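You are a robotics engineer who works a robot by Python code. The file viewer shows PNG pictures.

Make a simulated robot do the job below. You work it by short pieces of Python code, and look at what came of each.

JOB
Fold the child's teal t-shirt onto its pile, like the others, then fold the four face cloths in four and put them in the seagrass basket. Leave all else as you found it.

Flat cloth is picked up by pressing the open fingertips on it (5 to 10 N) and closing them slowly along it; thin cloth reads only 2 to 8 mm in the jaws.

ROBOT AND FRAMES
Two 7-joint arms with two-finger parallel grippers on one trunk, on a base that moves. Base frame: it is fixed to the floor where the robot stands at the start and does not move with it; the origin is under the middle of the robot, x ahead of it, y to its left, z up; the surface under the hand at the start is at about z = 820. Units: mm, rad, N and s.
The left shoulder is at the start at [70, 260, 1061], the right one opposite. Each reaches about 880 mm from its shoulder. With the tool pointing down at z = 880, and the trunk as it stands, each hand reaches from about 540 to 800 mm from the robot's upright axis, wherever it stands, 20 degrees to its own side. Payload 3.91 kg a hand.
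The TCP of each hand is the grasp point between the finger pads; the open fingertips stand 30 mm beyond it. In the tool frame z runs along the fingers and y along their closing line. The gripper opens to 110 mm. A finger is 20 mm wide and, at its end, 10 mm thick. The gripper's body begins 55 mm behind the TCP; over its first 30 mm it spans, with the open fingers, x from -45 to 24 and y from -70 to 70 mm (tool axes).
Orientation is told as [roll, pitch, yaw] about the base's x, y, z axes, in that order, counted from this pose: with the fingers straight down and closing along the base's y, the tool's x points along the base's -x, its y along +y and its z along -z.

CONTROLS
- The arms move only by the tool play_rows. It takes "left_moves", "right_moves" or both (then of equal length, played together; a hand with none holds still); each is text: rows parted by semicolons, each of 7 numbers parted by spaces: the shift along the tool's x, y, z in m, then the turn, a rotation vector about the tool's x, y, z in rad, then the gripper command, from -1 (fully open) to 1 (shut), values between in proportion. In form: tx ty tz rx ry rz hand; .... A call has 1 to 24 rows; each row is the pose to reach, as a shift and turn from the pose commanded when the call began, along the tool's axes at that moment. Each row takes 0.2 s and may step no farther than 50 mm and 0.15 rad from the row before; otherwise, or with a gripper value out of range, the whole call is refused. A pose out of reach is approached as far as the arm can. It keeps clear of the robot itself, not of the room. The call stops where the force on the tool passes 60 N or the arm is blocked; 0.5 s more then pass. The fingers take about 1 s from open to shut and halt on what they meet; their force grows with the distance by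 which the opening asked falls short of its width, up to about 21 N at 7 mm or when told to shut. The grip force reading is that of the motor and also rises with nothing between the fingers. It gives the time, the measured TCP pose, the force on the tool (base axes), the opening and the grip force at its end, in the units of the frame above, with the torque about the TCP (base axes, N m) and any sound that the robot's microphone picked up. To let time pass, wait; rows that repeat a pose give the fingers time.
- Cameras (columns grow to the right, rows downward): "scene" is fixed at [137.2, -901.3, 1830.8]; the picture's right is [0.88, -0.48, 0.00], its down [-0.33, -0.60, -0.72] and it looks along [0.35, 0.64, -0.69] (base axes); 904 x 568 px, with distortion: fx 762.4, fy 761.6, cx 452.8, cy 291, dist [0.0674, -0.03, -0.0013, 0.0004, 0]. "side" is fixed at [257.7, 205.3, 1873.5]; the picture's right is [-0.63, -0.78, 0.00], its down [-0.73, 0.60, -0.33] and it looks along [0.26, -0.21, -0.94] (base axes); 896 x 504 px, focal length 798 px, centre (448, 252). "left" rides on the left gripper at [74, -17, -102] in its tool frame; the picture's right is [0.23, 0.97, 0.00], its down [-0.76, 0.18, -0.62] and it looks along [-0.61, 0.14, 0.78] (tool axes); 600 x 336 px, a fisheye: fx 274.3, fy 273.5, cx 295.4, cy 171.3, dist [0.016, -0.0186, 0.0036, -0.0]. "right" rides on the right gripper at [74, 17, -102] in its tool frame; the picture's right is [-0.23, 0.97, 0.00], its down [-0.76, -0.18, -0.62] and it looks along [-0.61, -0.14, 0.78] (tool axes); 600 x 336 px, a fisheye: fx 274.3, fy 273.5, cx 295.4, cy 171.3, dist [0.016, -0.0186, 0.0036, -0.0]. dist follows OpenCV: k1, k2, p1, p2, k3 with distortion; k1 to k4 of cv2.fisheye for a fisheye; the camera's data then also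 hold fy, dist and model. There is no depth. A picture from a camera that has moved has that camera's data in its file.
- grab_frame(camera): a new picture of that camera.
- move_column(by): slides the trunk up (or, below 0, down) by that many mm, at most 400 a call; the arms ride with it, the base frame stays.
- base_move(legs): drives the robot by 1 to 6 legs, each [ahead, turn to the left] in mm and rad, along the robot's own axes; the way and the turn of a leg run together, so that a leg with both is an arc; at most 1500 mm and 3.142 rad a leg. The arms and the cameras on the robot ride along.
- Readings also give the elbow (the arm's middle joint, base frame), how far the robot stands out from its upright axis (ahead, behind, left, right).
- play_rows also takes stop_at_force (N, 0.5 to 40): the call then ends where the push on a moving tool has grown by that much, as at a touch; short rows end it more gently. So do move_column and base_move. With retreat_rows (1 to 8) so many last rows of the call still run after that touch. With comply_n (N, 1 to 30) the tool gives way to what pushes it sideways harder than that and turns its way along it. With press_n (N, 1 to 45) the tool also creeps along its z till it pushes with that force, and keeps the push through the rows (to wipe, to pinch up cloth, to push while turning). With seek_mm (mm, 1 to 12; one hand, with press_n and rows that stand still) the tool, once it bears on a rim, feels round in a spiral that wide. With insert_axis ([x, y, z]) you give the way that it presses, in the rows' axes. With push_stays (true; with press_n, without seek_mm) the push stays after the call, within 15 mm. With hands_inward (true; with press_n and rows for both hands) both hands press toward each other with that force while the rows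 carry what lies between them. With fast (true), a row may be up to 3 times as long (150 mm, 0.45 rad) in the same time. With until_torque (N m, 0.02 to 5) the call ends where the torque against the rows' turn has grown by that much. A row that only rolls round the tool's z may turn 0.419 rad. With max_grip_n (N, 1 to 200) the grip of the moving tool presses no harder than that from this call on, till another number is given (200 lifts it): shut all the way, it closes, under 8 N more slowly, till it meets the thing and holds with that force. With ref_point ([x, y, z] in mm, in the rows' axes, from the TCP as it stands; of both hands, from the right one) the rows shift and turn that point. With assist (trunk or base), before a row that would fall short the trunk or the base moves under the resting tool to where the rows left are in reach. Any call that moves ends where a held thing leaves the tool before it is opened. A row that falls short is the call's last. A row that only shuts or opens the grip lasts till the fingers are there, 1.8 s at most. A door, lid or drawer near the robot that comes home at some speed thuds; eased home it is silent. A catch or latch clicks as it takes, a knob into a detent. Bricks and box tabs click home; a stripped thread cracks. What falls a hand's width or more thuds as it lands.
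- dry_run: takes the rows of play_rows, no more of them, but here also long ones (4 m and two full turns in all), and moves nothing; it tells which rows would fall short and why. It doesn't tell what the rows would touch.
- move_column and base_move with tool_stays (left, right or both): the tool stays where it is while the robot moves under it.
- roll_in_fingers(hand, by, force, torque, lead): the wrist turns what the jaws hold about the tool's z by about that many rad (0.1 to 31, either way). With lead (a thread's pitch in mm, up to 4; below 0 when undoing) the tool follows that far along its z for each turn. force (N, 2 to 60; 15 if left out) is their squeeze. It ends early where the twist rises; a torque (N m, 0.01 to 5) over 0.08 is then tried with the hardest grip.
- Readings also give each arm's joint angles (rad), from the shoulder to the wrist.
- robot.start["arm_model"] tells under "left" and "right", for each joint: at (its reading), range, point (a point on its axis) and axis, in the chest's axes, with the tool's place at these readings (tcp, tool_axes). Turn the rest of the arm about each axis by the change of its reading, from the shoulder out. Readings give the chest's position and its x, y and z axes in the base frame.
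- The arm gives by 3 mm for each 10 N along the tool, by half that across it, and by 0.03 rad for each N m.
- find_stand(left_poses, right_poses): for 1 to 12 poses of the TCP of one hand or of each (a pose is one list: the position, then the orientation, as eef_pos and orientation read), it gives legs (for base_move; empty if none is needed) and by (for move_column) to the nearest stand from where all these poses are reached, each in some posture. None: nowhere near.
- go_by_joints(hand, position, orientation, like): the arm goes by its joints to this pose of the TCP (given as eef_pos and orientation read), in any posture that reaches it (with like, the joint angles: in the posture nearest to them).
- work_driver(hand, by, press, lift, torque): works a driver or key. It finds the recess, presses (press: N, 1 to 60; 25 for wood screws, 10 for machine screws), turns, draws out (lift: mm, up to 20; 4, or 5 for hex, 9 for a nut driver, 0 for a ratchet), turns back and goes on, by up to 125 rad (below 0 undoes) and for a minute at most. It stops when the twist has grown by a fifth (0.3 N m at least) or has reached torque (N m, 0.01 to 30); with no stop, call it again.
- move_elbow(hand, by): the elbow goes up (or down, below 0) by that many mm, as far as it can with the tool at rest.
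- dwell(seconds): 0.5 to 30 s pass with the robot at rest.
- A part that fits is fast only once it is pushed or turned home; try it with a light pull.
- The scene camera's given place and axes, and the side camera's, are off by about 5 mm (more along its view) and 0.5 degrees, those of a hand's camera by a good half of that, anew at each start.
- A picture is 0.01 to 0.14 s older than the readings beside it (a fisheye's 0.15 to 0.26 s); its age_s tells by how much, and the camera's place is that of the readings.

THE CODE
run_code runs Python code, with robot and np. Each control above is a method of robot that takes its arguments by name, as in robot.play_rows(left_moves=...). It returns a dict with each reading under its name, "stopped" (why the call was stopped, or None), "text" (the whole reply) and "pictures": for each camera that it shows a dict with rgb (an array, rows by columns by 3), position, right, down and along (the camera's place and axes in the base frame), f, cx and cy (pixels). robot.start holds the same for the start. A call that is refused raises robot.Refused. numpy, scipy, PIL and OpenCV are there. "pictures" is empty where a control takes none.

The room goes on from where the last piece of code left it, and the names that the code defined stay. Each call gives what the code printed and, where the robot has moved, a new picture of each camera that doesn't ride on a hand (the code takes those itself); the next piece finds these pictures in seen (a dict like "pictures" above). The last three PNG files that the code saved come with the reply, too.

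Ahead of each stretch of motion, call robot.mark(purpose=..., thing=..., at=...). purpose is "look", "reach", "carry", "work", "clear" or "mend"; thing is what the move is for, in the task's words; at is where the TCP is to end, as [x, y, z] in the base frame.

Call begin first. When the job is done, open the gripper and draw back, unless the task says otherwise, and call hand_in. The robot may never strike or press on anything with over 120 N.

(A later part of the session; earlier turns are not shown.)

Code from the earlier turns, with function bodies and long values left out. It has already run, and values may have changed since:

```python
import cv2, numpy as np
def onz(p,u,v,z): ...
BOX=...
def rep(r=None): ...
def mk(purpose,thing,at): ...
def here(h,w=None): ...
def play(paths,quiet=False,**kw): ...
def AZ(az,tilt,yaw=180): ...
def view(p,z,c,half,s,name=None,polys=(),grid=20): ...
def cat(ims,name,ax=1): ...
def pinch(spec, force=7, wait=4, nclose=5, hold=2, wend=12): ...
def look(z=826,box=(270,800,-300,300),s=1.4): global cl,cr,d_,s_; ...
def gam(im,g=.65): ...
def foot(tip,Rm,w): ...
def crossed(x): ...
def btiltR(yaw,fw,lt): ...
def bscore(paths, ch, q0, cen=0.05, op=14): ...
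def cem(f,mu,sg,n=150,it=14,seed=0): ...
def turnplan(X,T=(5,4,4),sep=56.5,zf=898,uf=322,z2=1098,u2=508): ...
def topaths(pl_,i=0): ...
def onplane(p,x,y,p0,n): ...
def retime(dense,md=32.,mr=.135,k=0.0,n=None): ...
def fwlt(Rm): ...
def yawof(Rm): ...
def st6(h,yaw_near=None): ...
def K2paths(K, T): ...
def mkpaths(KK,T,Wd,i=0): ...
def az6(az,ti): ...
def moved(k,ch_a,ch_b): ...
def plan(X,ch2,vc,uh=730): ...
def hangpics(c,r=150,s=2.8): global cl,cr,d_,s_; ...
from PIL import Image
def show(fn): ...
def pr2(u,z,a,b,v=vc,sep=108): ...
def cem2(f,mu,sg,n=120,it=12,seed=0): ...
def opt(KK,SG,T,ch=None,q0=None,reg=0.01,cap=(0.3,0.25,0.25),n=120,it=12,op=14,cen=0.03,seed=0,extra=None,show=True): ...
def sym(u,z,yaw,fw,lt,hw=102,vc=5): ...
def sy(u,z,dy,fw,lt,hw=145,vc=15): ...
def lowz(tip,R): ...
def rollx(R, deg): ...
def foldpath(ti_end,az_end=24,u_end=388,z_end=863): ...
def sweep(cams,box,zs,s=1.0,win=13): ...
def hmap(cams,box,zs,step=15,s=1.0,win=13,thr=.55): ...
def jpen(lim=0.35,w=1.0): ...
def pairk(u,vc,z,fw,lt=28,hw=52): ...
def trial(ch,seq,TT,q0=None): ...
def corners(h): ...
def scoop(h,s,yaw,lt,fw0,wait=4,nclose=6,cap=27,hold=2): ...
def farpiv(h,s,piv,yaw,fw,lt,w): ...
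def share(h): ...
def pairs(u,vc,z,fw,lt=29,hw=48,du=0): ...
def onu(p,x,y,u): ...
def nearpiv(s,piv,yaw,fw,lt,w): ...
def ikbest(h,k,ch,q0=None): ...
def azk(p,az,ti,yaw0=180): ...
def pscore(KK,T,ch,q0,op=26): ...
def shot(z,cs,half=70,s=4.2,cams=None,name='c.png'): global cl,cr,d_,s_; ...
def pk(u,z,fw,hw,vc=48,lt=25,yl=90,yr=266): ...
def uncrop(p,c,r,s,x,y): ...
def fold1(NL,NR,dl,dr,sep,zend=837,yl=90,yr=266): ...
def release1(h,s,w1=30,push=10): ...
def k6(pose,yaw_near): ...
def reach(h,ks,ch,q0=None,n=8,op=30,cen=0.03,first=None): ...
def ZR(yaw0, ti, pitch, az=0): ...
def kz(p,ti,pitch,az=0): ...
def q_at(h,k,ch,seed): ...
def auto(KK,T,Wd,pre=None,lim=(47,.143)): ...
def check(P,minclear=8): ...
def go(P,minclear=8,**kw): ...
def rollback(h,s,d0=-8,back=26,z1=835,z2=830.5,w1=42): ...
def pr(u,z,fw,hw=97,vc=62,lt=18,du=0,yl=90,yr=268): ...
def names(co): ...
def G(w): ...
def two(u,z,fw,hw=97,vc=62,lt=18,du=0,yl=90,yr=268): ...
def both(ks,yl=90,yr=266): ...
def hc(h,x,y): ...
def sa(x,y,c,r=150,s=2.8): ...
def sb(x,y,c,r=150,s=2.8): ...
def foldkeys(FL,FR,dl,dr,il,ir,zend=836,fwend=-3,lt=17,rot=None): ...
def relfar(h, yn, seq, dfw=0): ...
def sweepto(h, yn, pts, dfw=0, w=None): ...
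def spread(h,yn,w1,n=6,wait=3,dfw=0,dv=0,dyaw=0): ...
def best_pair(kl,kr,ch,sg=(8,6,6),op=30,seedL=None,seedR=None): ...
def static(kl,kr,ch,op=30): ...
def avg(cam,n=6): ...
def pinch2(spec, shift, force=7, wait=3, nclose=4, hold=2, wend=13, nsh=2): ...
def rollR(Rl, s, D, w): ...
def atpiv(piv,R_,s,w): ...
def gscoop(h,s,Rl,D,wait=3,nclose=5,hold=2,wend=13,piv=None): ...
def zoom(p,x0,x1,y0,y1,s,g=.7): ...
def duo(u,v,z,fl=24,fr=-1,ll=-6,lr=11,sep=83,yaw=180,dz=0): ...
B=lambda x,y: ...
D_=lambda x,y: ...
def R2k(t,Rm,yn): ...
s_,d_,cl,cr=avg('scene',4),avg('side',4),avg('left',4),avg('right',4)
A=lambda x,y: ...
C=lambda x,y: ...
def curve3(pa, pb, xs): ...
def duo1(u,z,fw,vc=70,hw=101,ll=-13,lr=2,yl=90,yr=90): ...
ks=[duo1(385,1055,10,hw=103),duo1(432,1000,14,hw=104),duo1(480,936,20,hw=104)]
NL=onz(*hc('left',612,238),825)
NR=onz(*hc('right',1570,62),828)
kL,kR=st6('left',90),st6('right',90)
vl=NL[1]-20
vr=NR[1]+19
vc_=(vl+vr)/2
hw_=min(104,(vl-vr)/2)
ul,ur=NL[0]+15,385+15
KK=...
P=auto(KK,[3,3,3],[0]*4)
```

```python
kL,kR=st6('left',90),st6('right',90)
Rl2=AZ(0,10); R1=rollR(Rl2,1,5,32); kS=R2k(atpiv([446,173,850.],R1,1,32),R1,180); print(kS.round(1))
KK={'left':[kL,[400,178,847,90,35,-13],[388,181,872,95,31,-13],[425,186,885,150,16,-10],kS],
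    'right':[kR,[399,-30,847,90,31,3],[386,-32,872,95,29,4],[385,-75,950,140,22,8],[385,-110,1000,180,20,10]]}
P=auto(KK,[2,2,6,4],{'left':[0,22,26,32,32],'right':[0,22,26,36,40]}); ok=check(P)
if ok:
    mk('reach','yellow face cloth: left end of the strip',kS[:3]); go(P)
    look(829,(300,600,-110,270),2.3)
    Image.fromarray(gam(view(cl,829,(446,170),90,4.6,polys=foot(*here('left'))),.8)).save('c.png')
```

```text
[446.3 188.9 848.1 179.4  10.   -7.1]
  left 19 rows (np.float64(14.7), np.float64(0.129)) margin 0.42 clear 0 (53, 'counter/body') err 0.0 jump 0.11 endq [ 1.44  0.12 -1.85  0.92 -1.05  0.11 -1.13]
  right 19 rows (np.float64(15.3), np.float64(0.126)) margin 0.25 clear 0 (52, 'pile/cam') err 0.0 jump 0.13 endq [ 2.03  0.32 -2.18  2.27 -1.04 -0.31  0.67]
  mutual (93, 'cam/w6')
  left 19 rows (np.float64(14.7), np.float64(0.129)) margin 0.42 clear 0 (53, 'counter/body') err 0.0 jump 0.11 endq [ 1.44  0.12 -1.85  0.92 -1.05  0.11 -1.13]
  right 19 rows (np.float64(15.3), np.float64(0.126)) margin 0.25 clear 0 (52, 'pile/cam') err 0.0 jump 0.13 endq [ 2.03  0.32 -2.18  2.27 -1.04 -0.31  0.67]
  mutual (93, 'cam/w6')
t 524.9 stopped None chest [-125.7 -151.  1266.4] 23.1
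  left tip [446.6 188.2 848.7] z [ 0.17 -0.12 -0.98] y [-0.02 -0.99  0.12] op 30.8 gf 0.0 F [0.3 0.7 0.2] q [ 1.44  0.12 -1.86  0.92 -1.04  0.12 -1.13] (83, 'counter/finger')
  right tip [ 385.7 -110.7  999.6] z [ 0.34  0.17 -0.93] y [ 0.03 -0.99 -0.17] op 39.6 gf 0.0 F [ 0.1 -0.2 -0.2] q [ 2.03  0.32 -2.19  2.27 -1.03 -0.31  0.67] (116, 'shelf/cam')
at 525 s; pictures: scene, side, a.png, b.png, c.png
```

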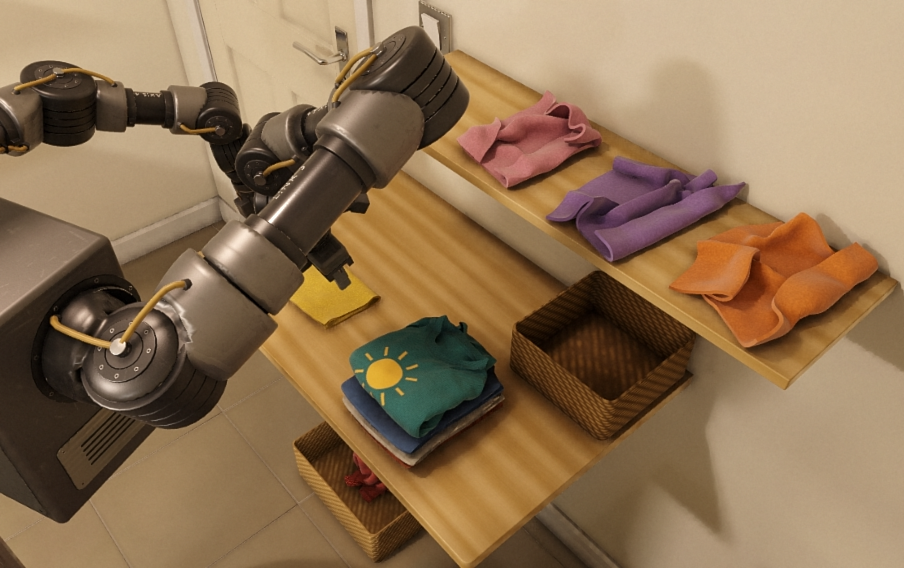

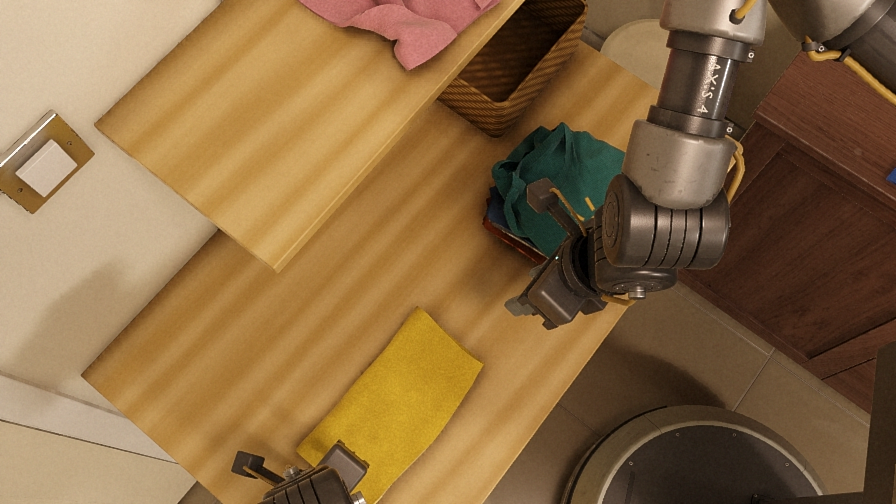

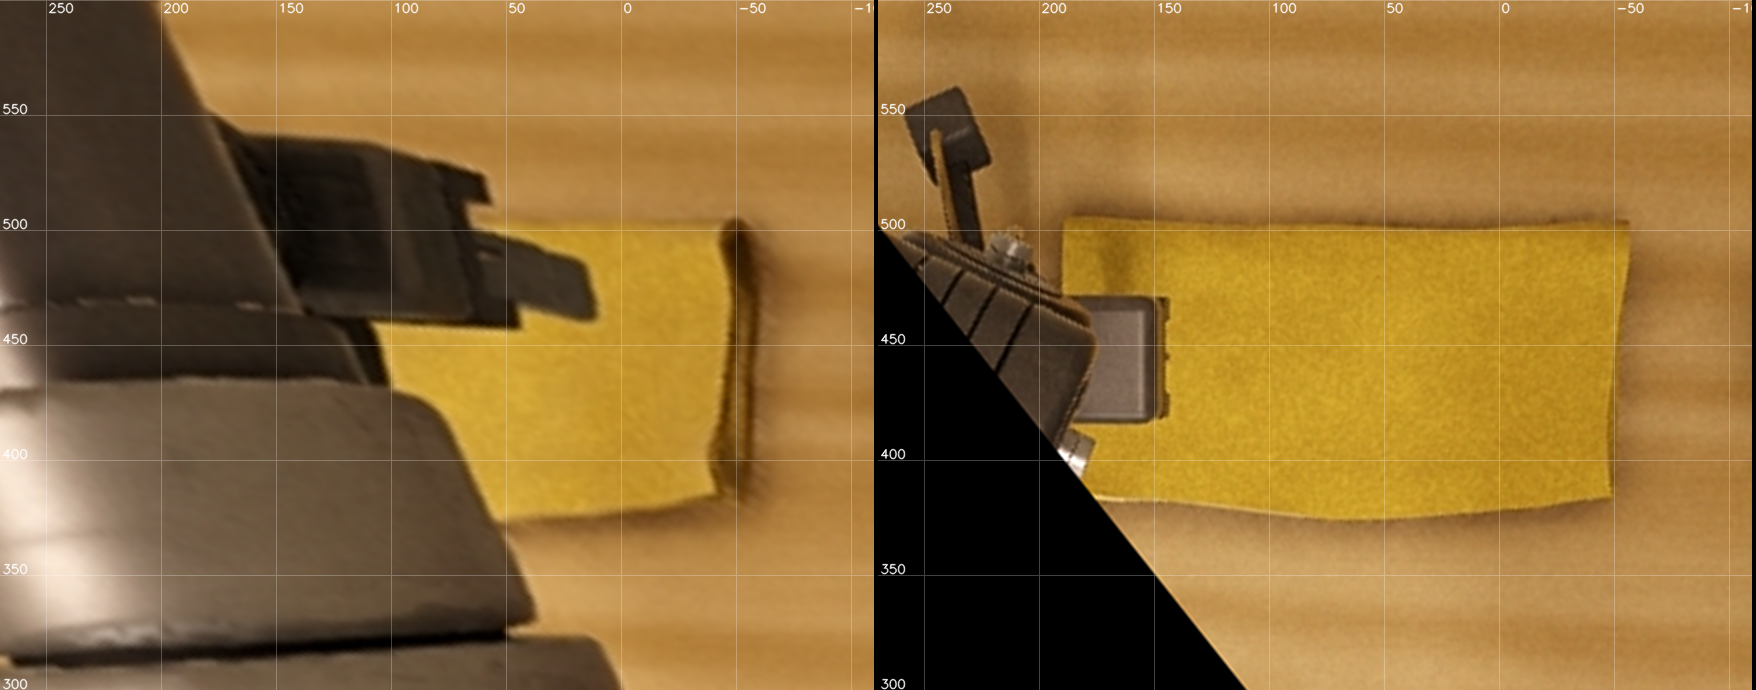

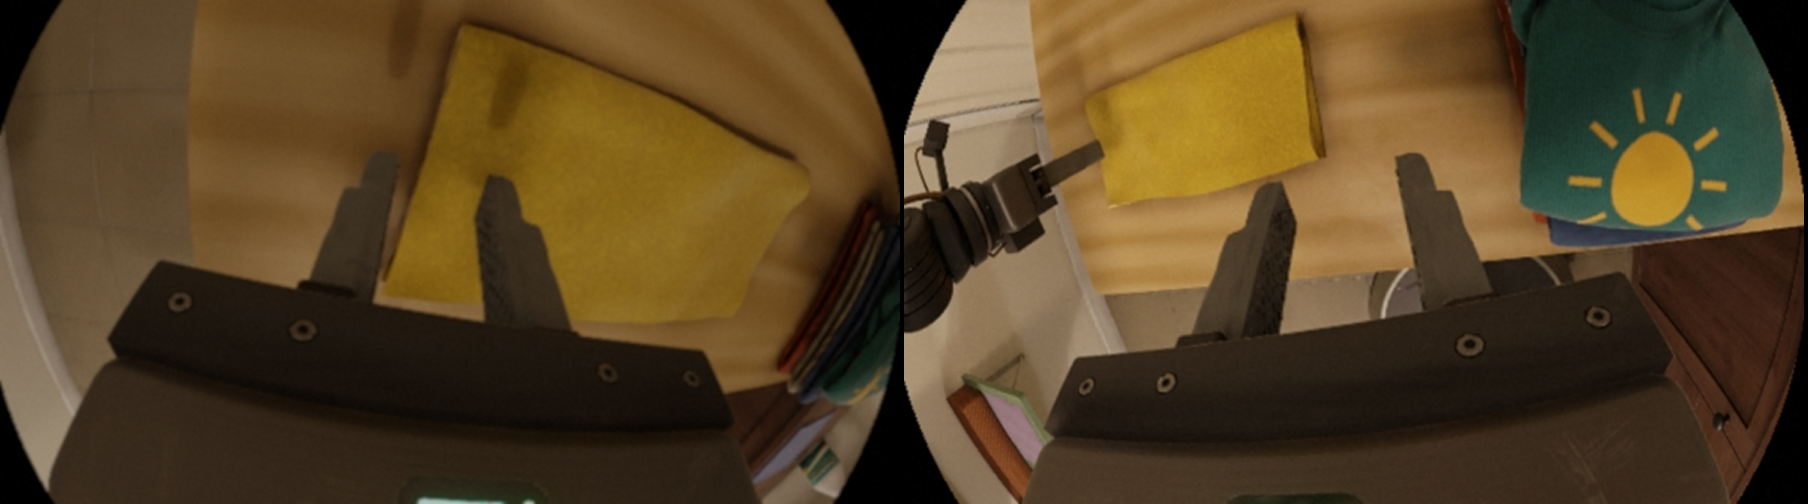

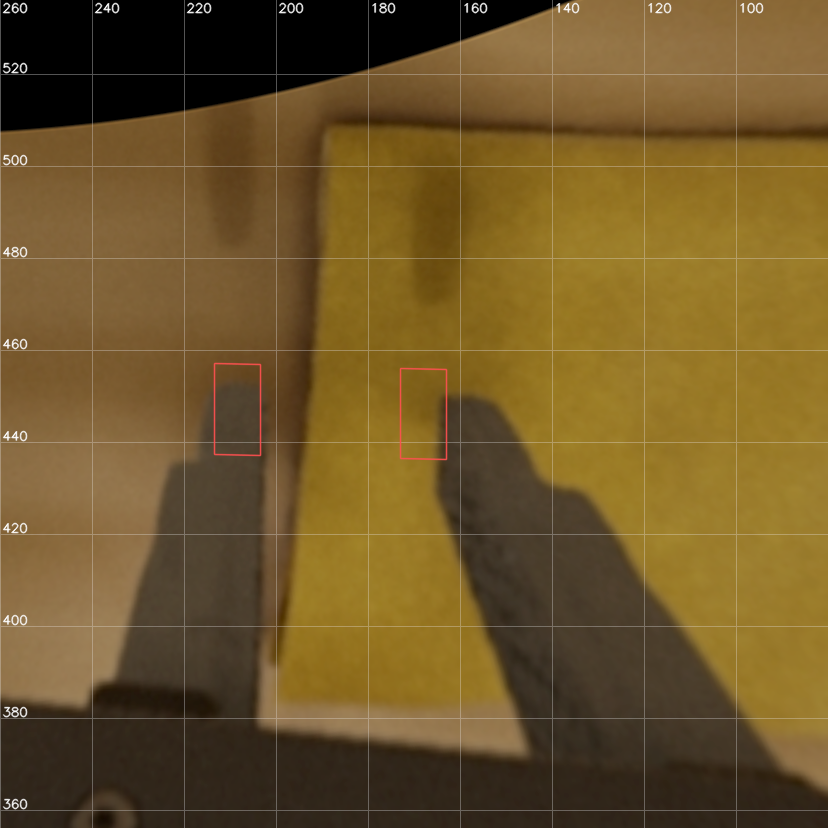

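```python
Rl2=AZ(-3,10); R1=rollR(Rl2,1,4.5,30); pv=np.array([444,171.5,834.])
mk('reach','yellow face cloth: grip the left end',[445,174,827])
go({'left':[(atpiv(pv+[0,1,7],R1,1,30),R1,30),(atpiv(pv,R1,1,30),R1,30)]})
p=gscoop('left',1,Rl2,4.5,wait=3,nclose=5,hold=2,wend=13)
r=play({'left':p},press_n=5)
shot(832,[('left',(446,170))],half=80,s=5.2)
```

```text
left 2 rows (np.float64(9.5), np.float64(0.052)) margin 0.44 clear 1 (67, 'counter/finger') err 0.0 jump 0.05 endq [ 1.42  0.1  -1.89  0.89 -1.01  0.13 -1.18]
  mutual (209, 'w5/body')
t 525.8 stopped None chest [-125.7 -151.3 1266.5] 23.1
  left tip [445.2 187.1 832.6] z [ 0.17 -0.12 -0.98] y [-0.07 -0.99  0.11] op 30.8 gf 0.1 F [0.4 0.4 0.4] q [ 1.42  0.1  -1.89  0.89 -1.02  0.13 -1.18] (67, 'counter/finger')
  right tip [ 385.8 -110.7  999.5] z [ 0.34  0.17 -0.93] y [ 0.02 -0.99 -0.17] op 39.6 gf 0.0 F [ 0.2 -0.2 -0.1] q [ 2.03  0.32 -2.19  2.26 -1.03 -0.31  0.67] (116, 'shelf/cam')
t 528.1 stopped None chest [-126.2 -151.4 1266.5] 23.1
  left tip [446.  175.  826.9] z [ 0.16 -0.21 -0.97] y [-0.08 -0.98  0.2 ] op 5.3 gf 4.0 F [0.5 2.2 4.6] q [ 1.4   0.09 -1.88  0.83 -0.99  0.22 -1.23] (62, 'counter/finger')
  right tip [ 385.5 -110.7  999.6] z [ 0.34  0.17 -0.93] y [ 0.02 -0.99 -0.17] op 39.6 gf 0.1 F [ 0.2 -0.2  0. ] q [ 2.03  0.32 -2.19  2.26 -1.03 -0.31  0.67] (117, 'shelf/cam')
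at 528 s; pictures: scene, side, c.png, b.png
```

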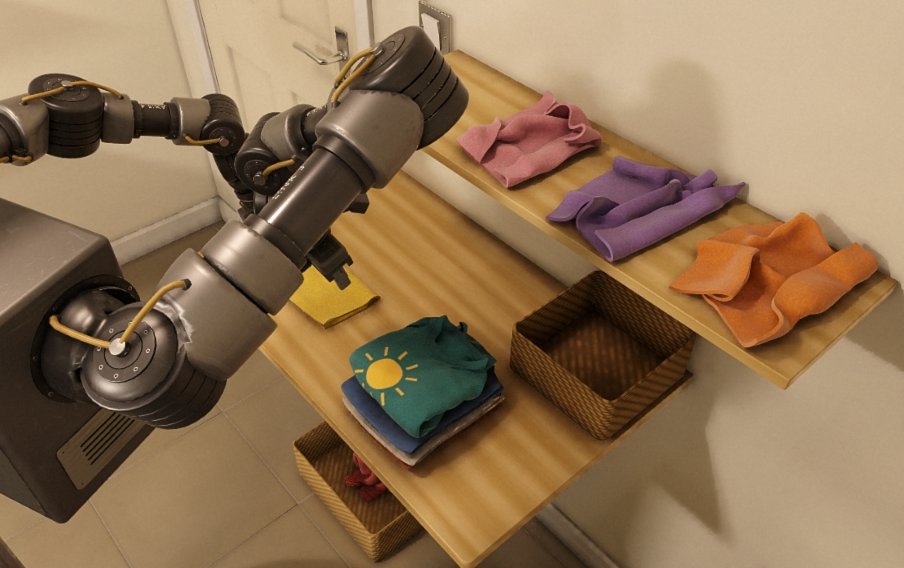

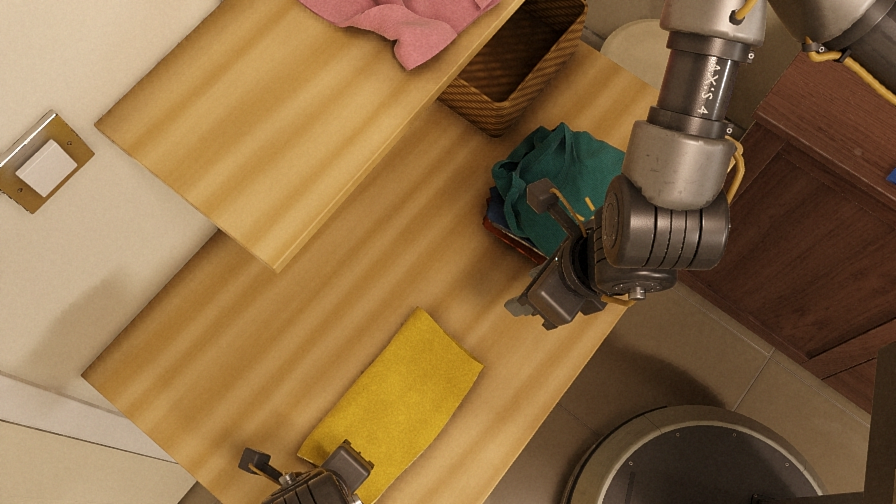

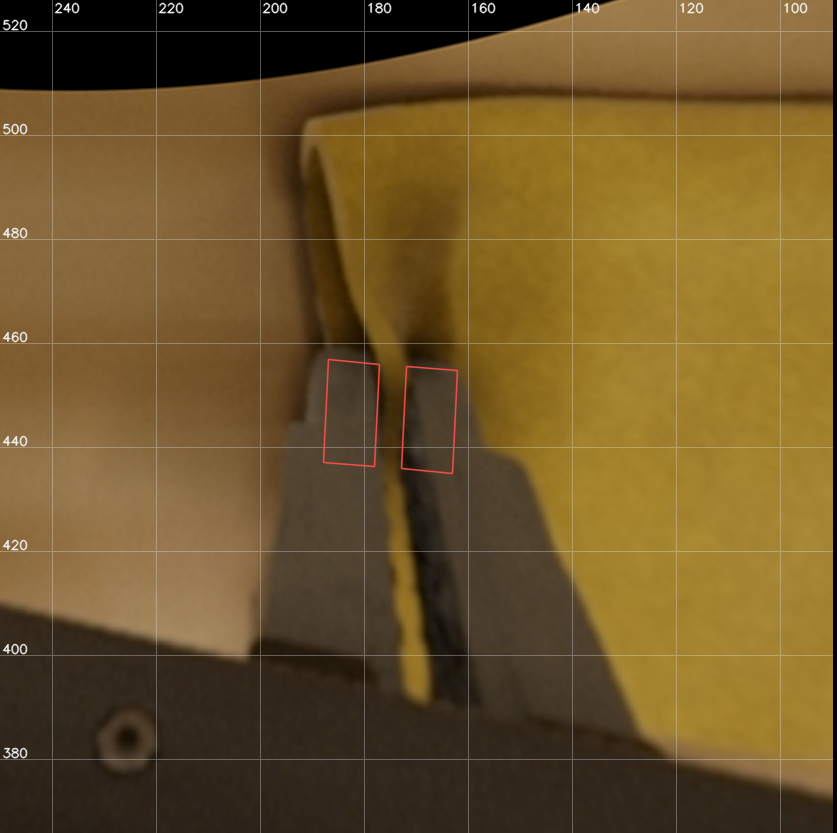

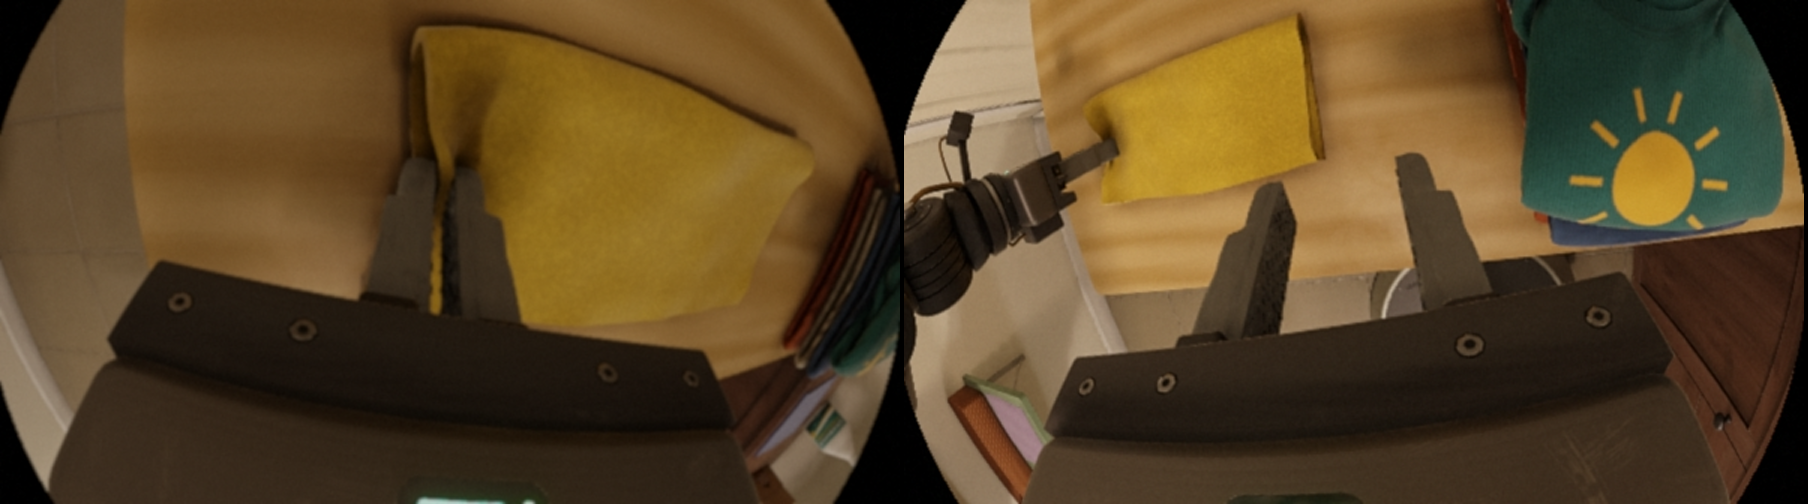

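```python
kL=st6('left',180)
KK={'left':[kL,[446,172,840,176,10,-12],[445,166,858,177,10,-12]]}
P=auto(KK,[2,2],[0]*3); mk('work','yellow face cloth: second fold',[445,166,858]); go(P)
s_,d_,cl,cr=avg('scene',2),avg('side',2),avg('left',2),avg('right',2)
cat([zoom(cl,220,400,0,220,3.8),zoom(cr,90,220,30,160,6.4)],'a.png')
```

```text
left 4 rows (np.float64(10.3), np.float64(0.012)) margin 0.44 clear 0 (67, 'counter/finger') err 0.0 jump 0.04 endq [ 1.45  0.13 -1.83  0.96 -1.02  0.17 -1.15]
  mutual (212, 'w5/body')
t 529.5 stopped None chest [-125.6 -151.3 1266.4] 23.1
  left tip [444.4 165.9 856.9] z [ 0.17 -0.2  -0.96] y [-0.08 -0.98  0.19] op 2.9 gf 20.7 F [0.5 0.6 0.3] q [ 1.44  0.13 -1.83  0.97 -1.02  0.16 -1.15] (92, 'counter/finger')
  right tip [ 385.9 -110.7  999.5] z [ 0.34  0.17 -0.93] y [ 0.02 -0.99 -0.17] op 39.6 gf 0.0 F [ 0.1 -0.2 -0.1] q [ 2.03  0.32 -2.19  2.26 -1.03 -0.31  0.67] (116, 'shelf/cam')
at 530 s; pictures: scene, side, a.png
```

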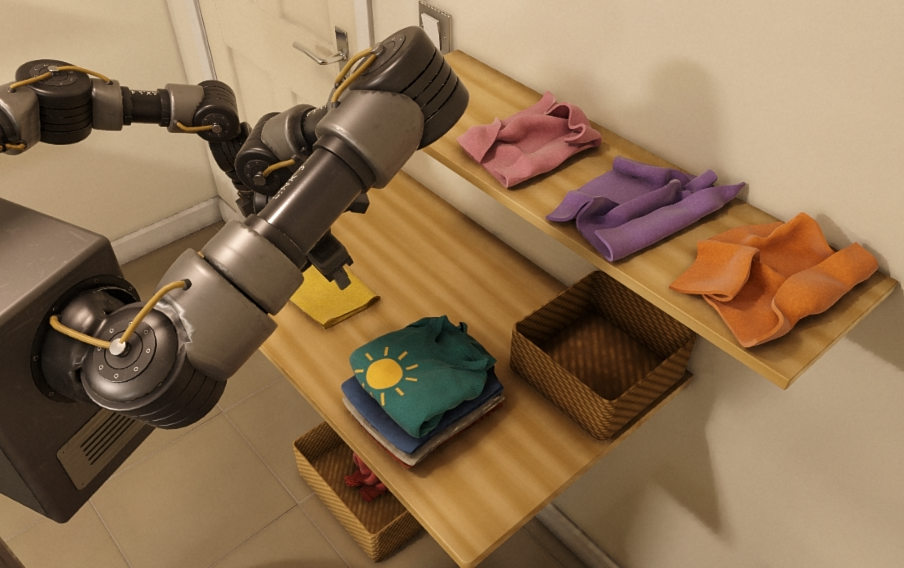

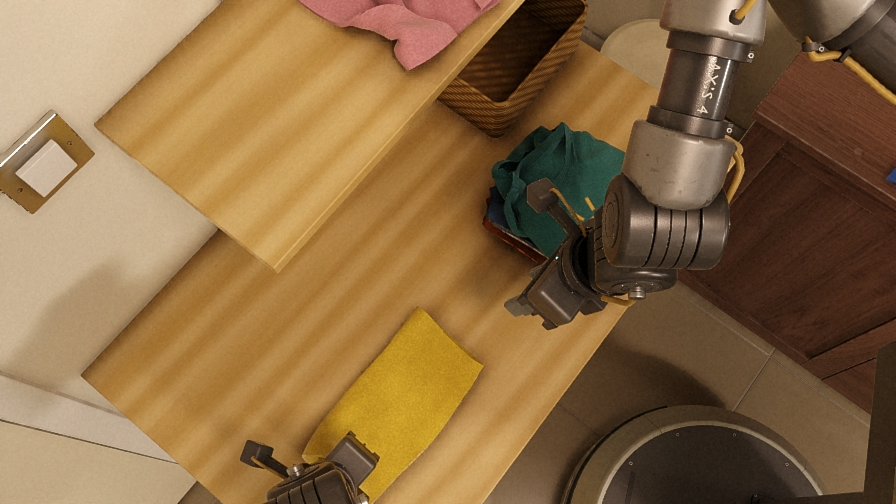

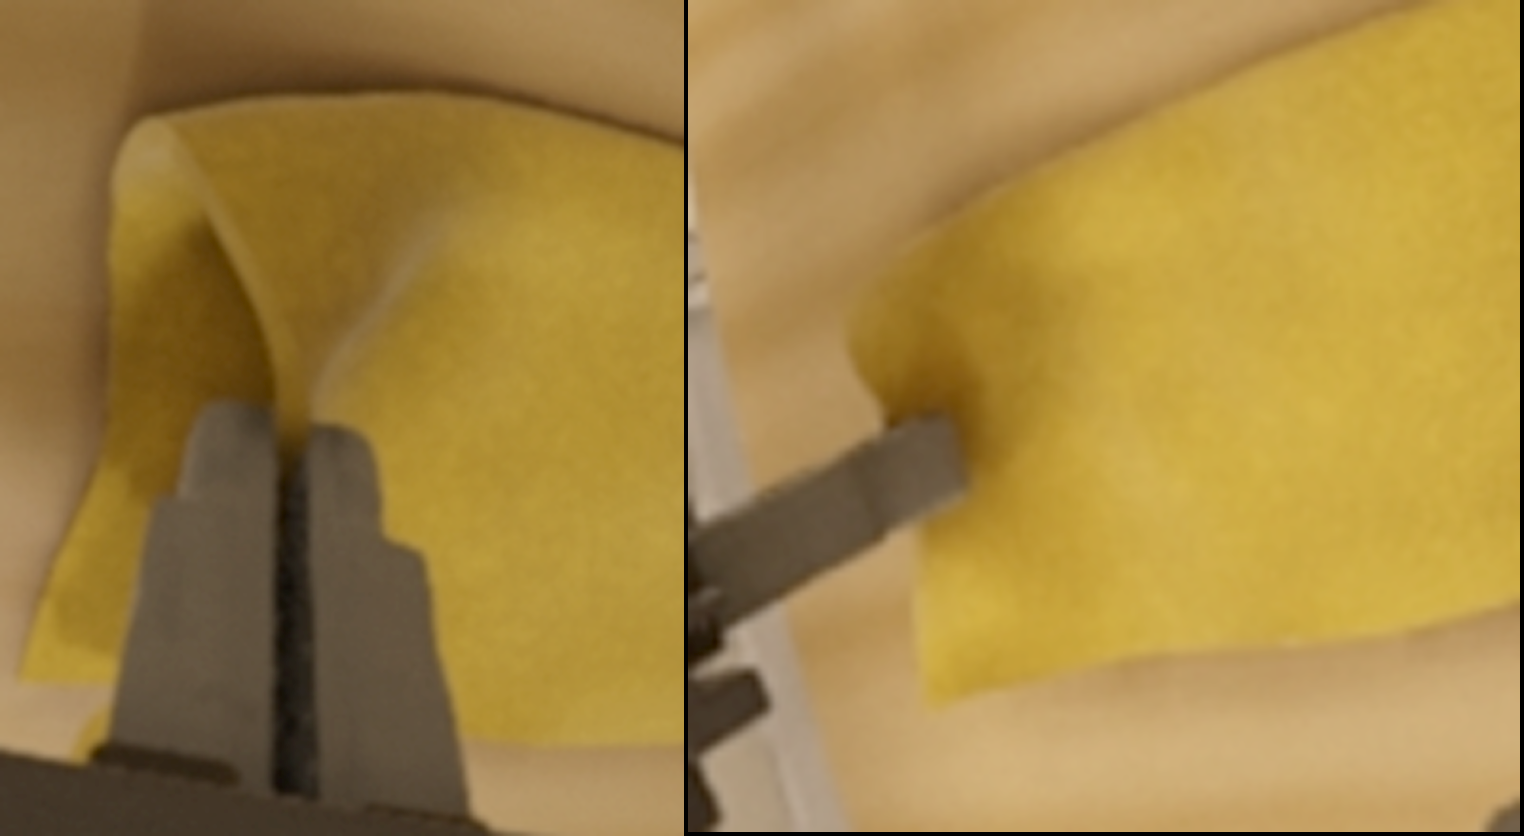

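```python
t,Rm,w=here('left'); Rz_=rollR(Rl2,1,3,30); RL=rollR(Rl2,1,0,27)
pv=np.array([446,172.5,831.])
P={'left':[(np.array([445,171,842.]),Rm,0),(atpiv(pv,Rm,1,3),Rm,0),(atpiv(pv+[0,0,1],Rz_,1,20),Rz_,20),(atpiv(pv+[0,0,4],Rz_,1,32),Rz_,32),(atpiv([445,168,843.],RL,1,30),RL,30),(atpiv([444,160,841.],RL,1,27),RL,27),(atpiv([444,159,835.],RL,1,27),RL,27)]}
mk('mend','yellow face cloth: regrip the left end with both layers',[445,172,835]); go(P)
shot(830,[('left',(446,170))],half=80,s=5.2)
```

```text
left 7 rows (np.float64(15.7), np.float64(0.122)) margin 0.4 clear 1 (63, 'counter/finger') err 0.0 jump 0.09 endq [ 1.44  0.05 -1.91  0.94 -1.06  0.01 -1.08]
  mutual (171, 'w5/body')
t 531.3 stopped None chest [-125.6 -150.7 1266.4] 23.1
  left tip [444.9 172.6 833.9] z [ 0.17 -0.02 -0.99] y [-0.05 -1.    0.01] op 27.4 gf 0.1 F [0.3 0.5 0.1] q [ 1.43  0.04 -1.9   0.93 -1.06  0.02 -1.1 ] (72, 'counter/finger')
  right tip [ 385.9 -110.2  999.4] z [ 0.34  0.17 -0.93] y [ 0.02 -0.99 -0.17] op 39.6 gf 0.0 F [-0.  -0.1 -0.1] q [ 2.03  0.32 -2.19  2.26 -1.03 -0.31  0.67] (116, 'shelf/cam')
at 531 s; pictures: scene, side, c.png, b.png
```

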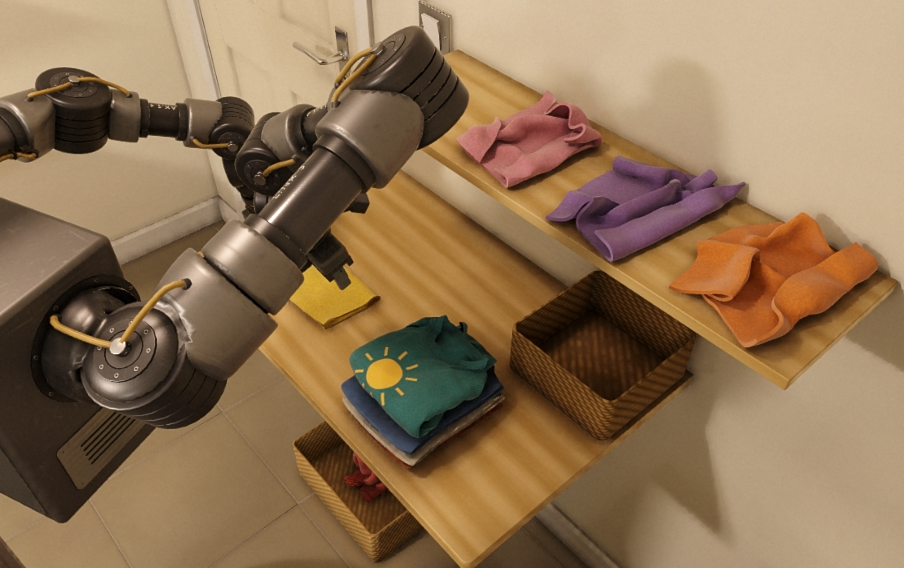

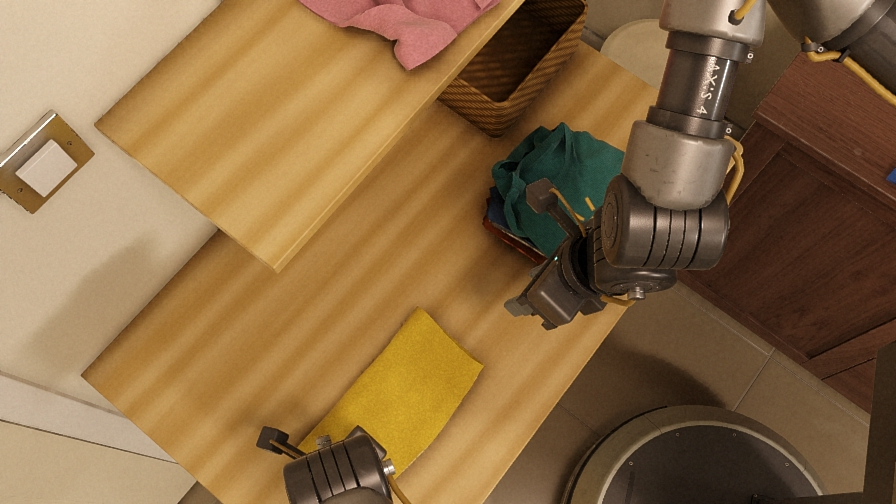

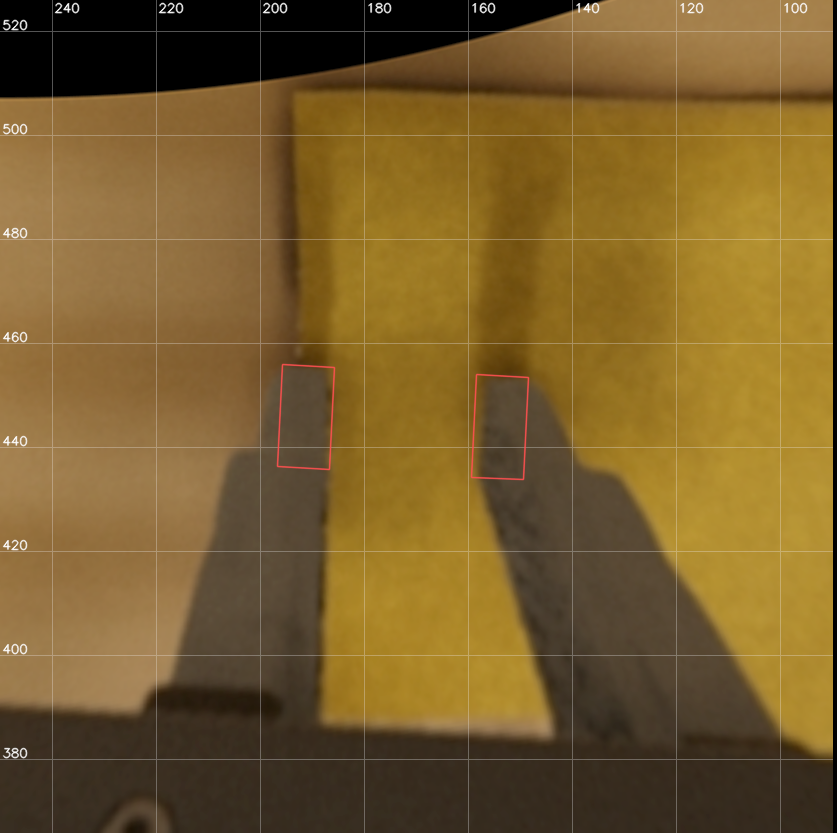

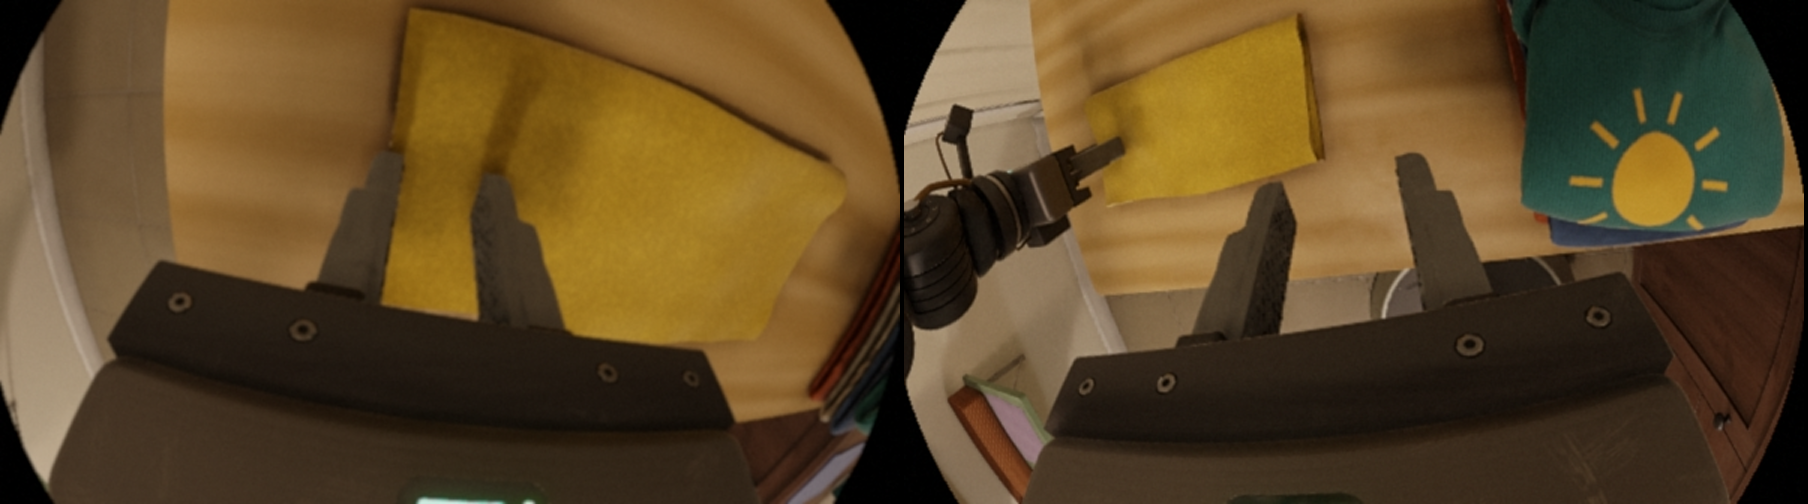

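```python
import inspect
print(BOX)
rep()
```

```text
{'shelf': ((556, -746, 1161), (796, 66, 1181)), 'counter': ((277, -549, 795), (796, 295, 821)), 'wall': ((796, -2000, 0), (900, 2000, 3000)), 'pile': ((300, -392, 821), (528, -188, 925)), 'basketF': ((570, -538, 821), (580, -324, 922)), 'basketL': ((570, -334, 821), (787, -324, 922)), 'basketR': ((570, -538, 821), (787, -528, 922)), 'basketB': ((777, -538, 821), (787, -324, 922)), 'switch': ((780, 85, 1220), (796, 200, 1330))}
t 531.3 stopped None chest [-125.6 -150.7 1266.4] 23.1
  left tip [444.9 172.6 833.9] z [ 0.17 -0.02 -0.99] y [-0.05 -1.    0.01] op 27.4 gf 0.1 F [0.3 0.5 0.1] q [ 1.43  0.04 -1.9   0.93 -1.06  0.02 -1.1 ] (72, 'counter/finger')
  right tip [ 385.9 -110.2  999.4] z [ 0.34  0.17 -0.93] y [ 0.02 -0.99 -0.17] op 39.6 gf 0.0 F [-0.  -0.1 -0.1] q [ 2.03  0.32 -2.19  2.26 -1.03 -0.31  0.67] (116, 'shelf/cam')
at 531 s; pictures: none, as the robot has not moved
```

```python
s_=avg('scene'); d_=avg('side'); cl=avg('left'); cr=avg('right')
cat([view(s_,828,(440,70),190,2.2),view(d_,828,(440,70),190,2.2)],'a.png')
cat([zoom(cl,0,600,0,336,1.5),zoom(cr,0,600,0,336,1.5)],'b.png')
cat([s_['rgb'],d_['rgb']],'c.png')
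```

```text
at 531 s; pictures: a.png, b.png, c.png
```

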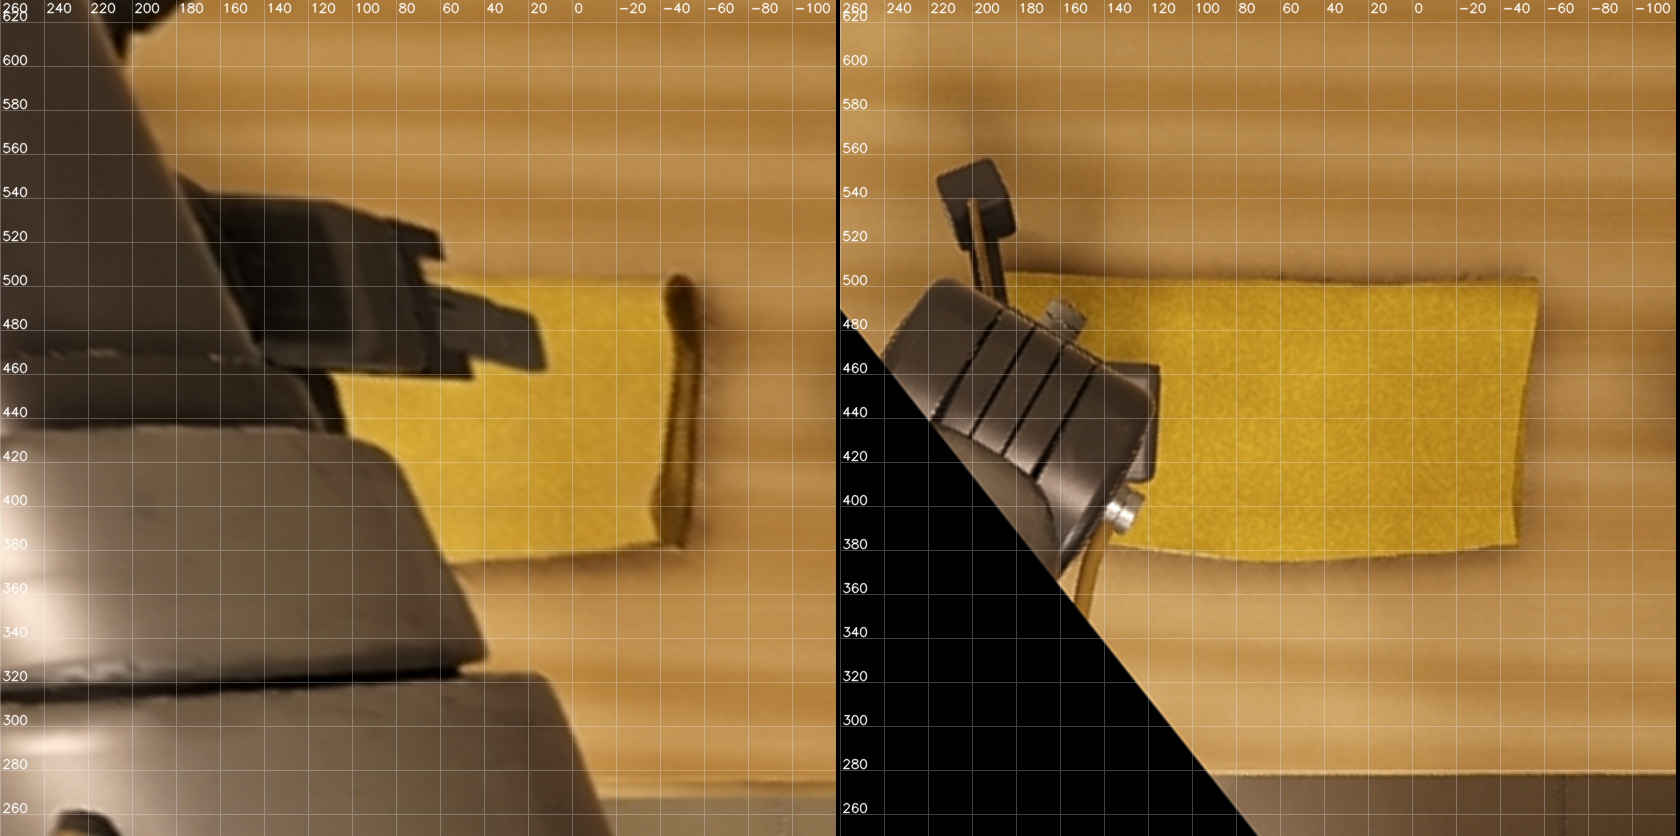

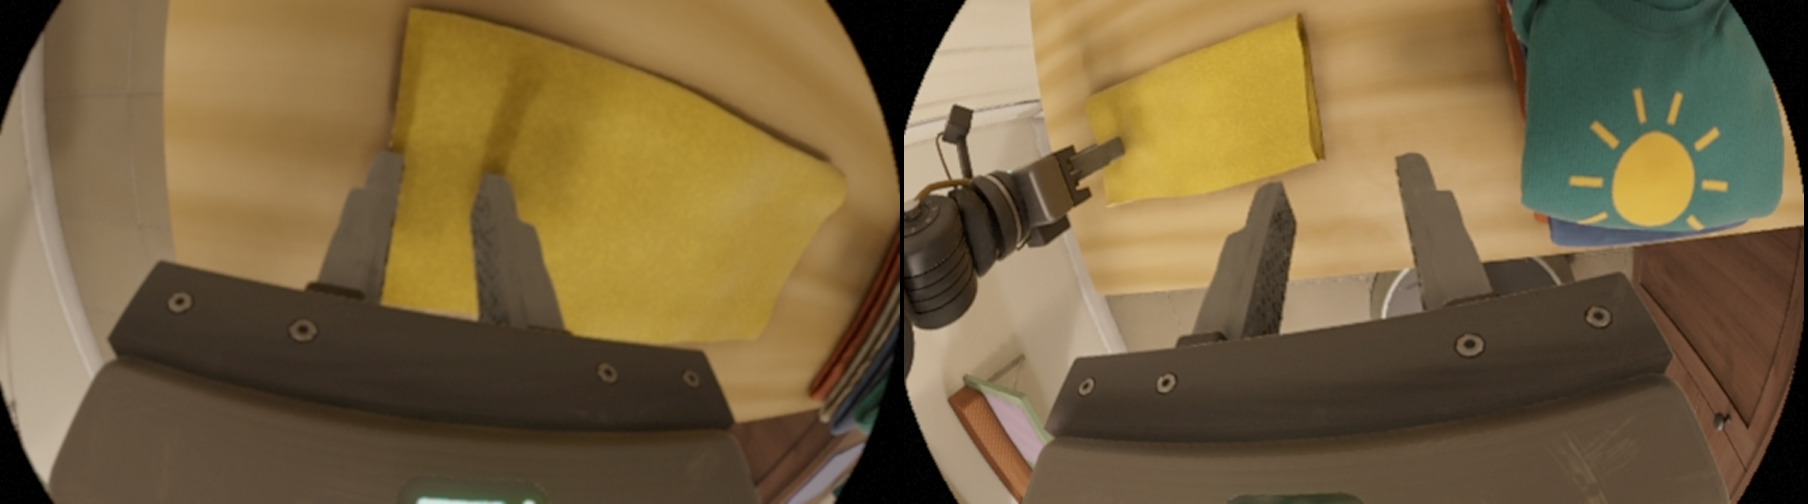

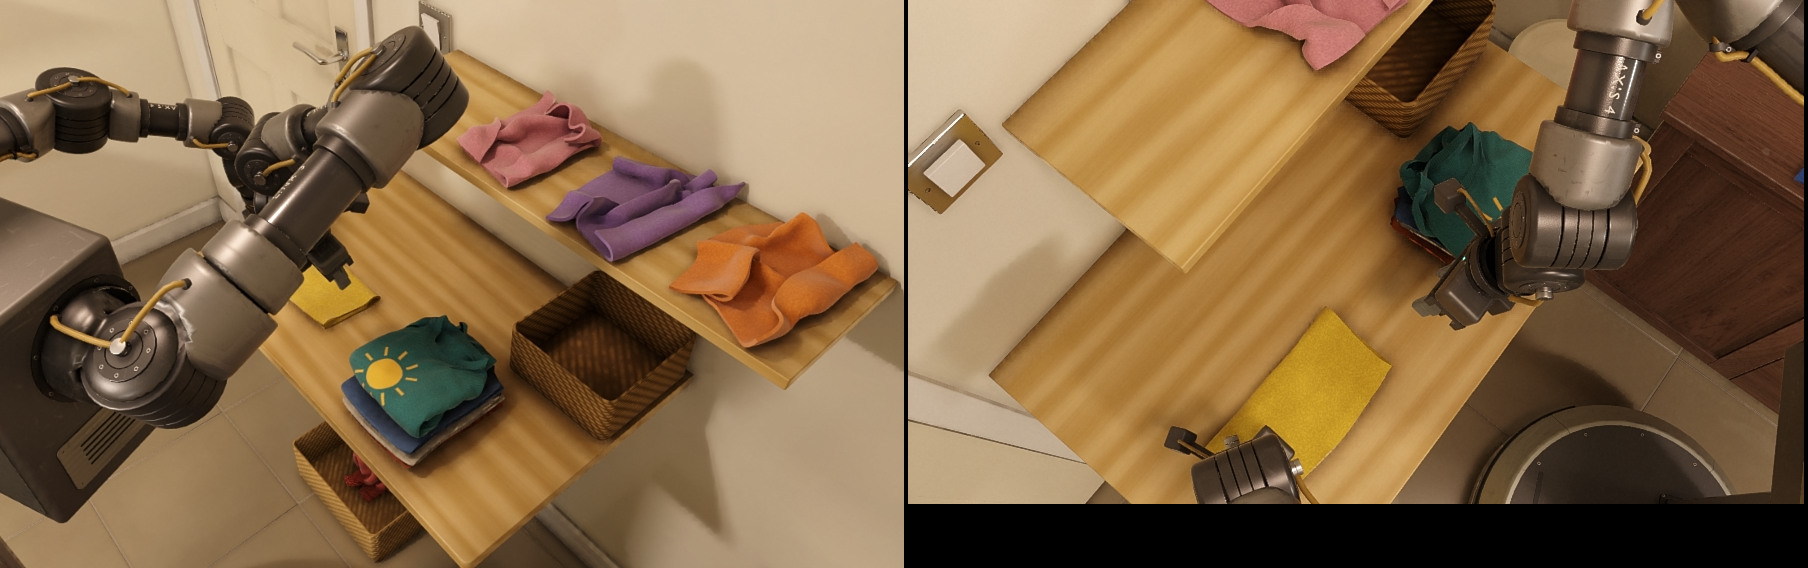

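```python
mk('reach','yellow face cloth',[446,162,855])
r=pinch({'left':+1},force=8,wait=3,nclose=5,hold=2,wend=13)
shot(828,[('left',(445,165)),('right',(445,165))],half=80,s=4.5)
```

```text
t 533.8 stopped None chest [-126.7 -151.5 1266.5] 23.1
  left tip [446.8 161.6 827.5] z [ 0.18 -0.01 -0.98] y [-0.05 -1.    0.  ] op 3.6 gf 2.1 F [0.3 2.7 8.1] q [ 1.42  0.02 -1.9   0.91 -1.05 -0.   -1.09] (65, 'counter/finger')
  right tip [ 385.2 -110.7  999.8] z [ 0.34  0.17 -0.93] y [ 0.02 -0.99 -0.17] op 39.6 gf 0.1 F [ 0.1 -0.1 -0.1] q [ 2.03  0.32 -2.19  2.26 -1.03 -0.31  0.67] (117, 'shelf/cam')
at 534 s; pictures: scene, side, c.png, b.png
```

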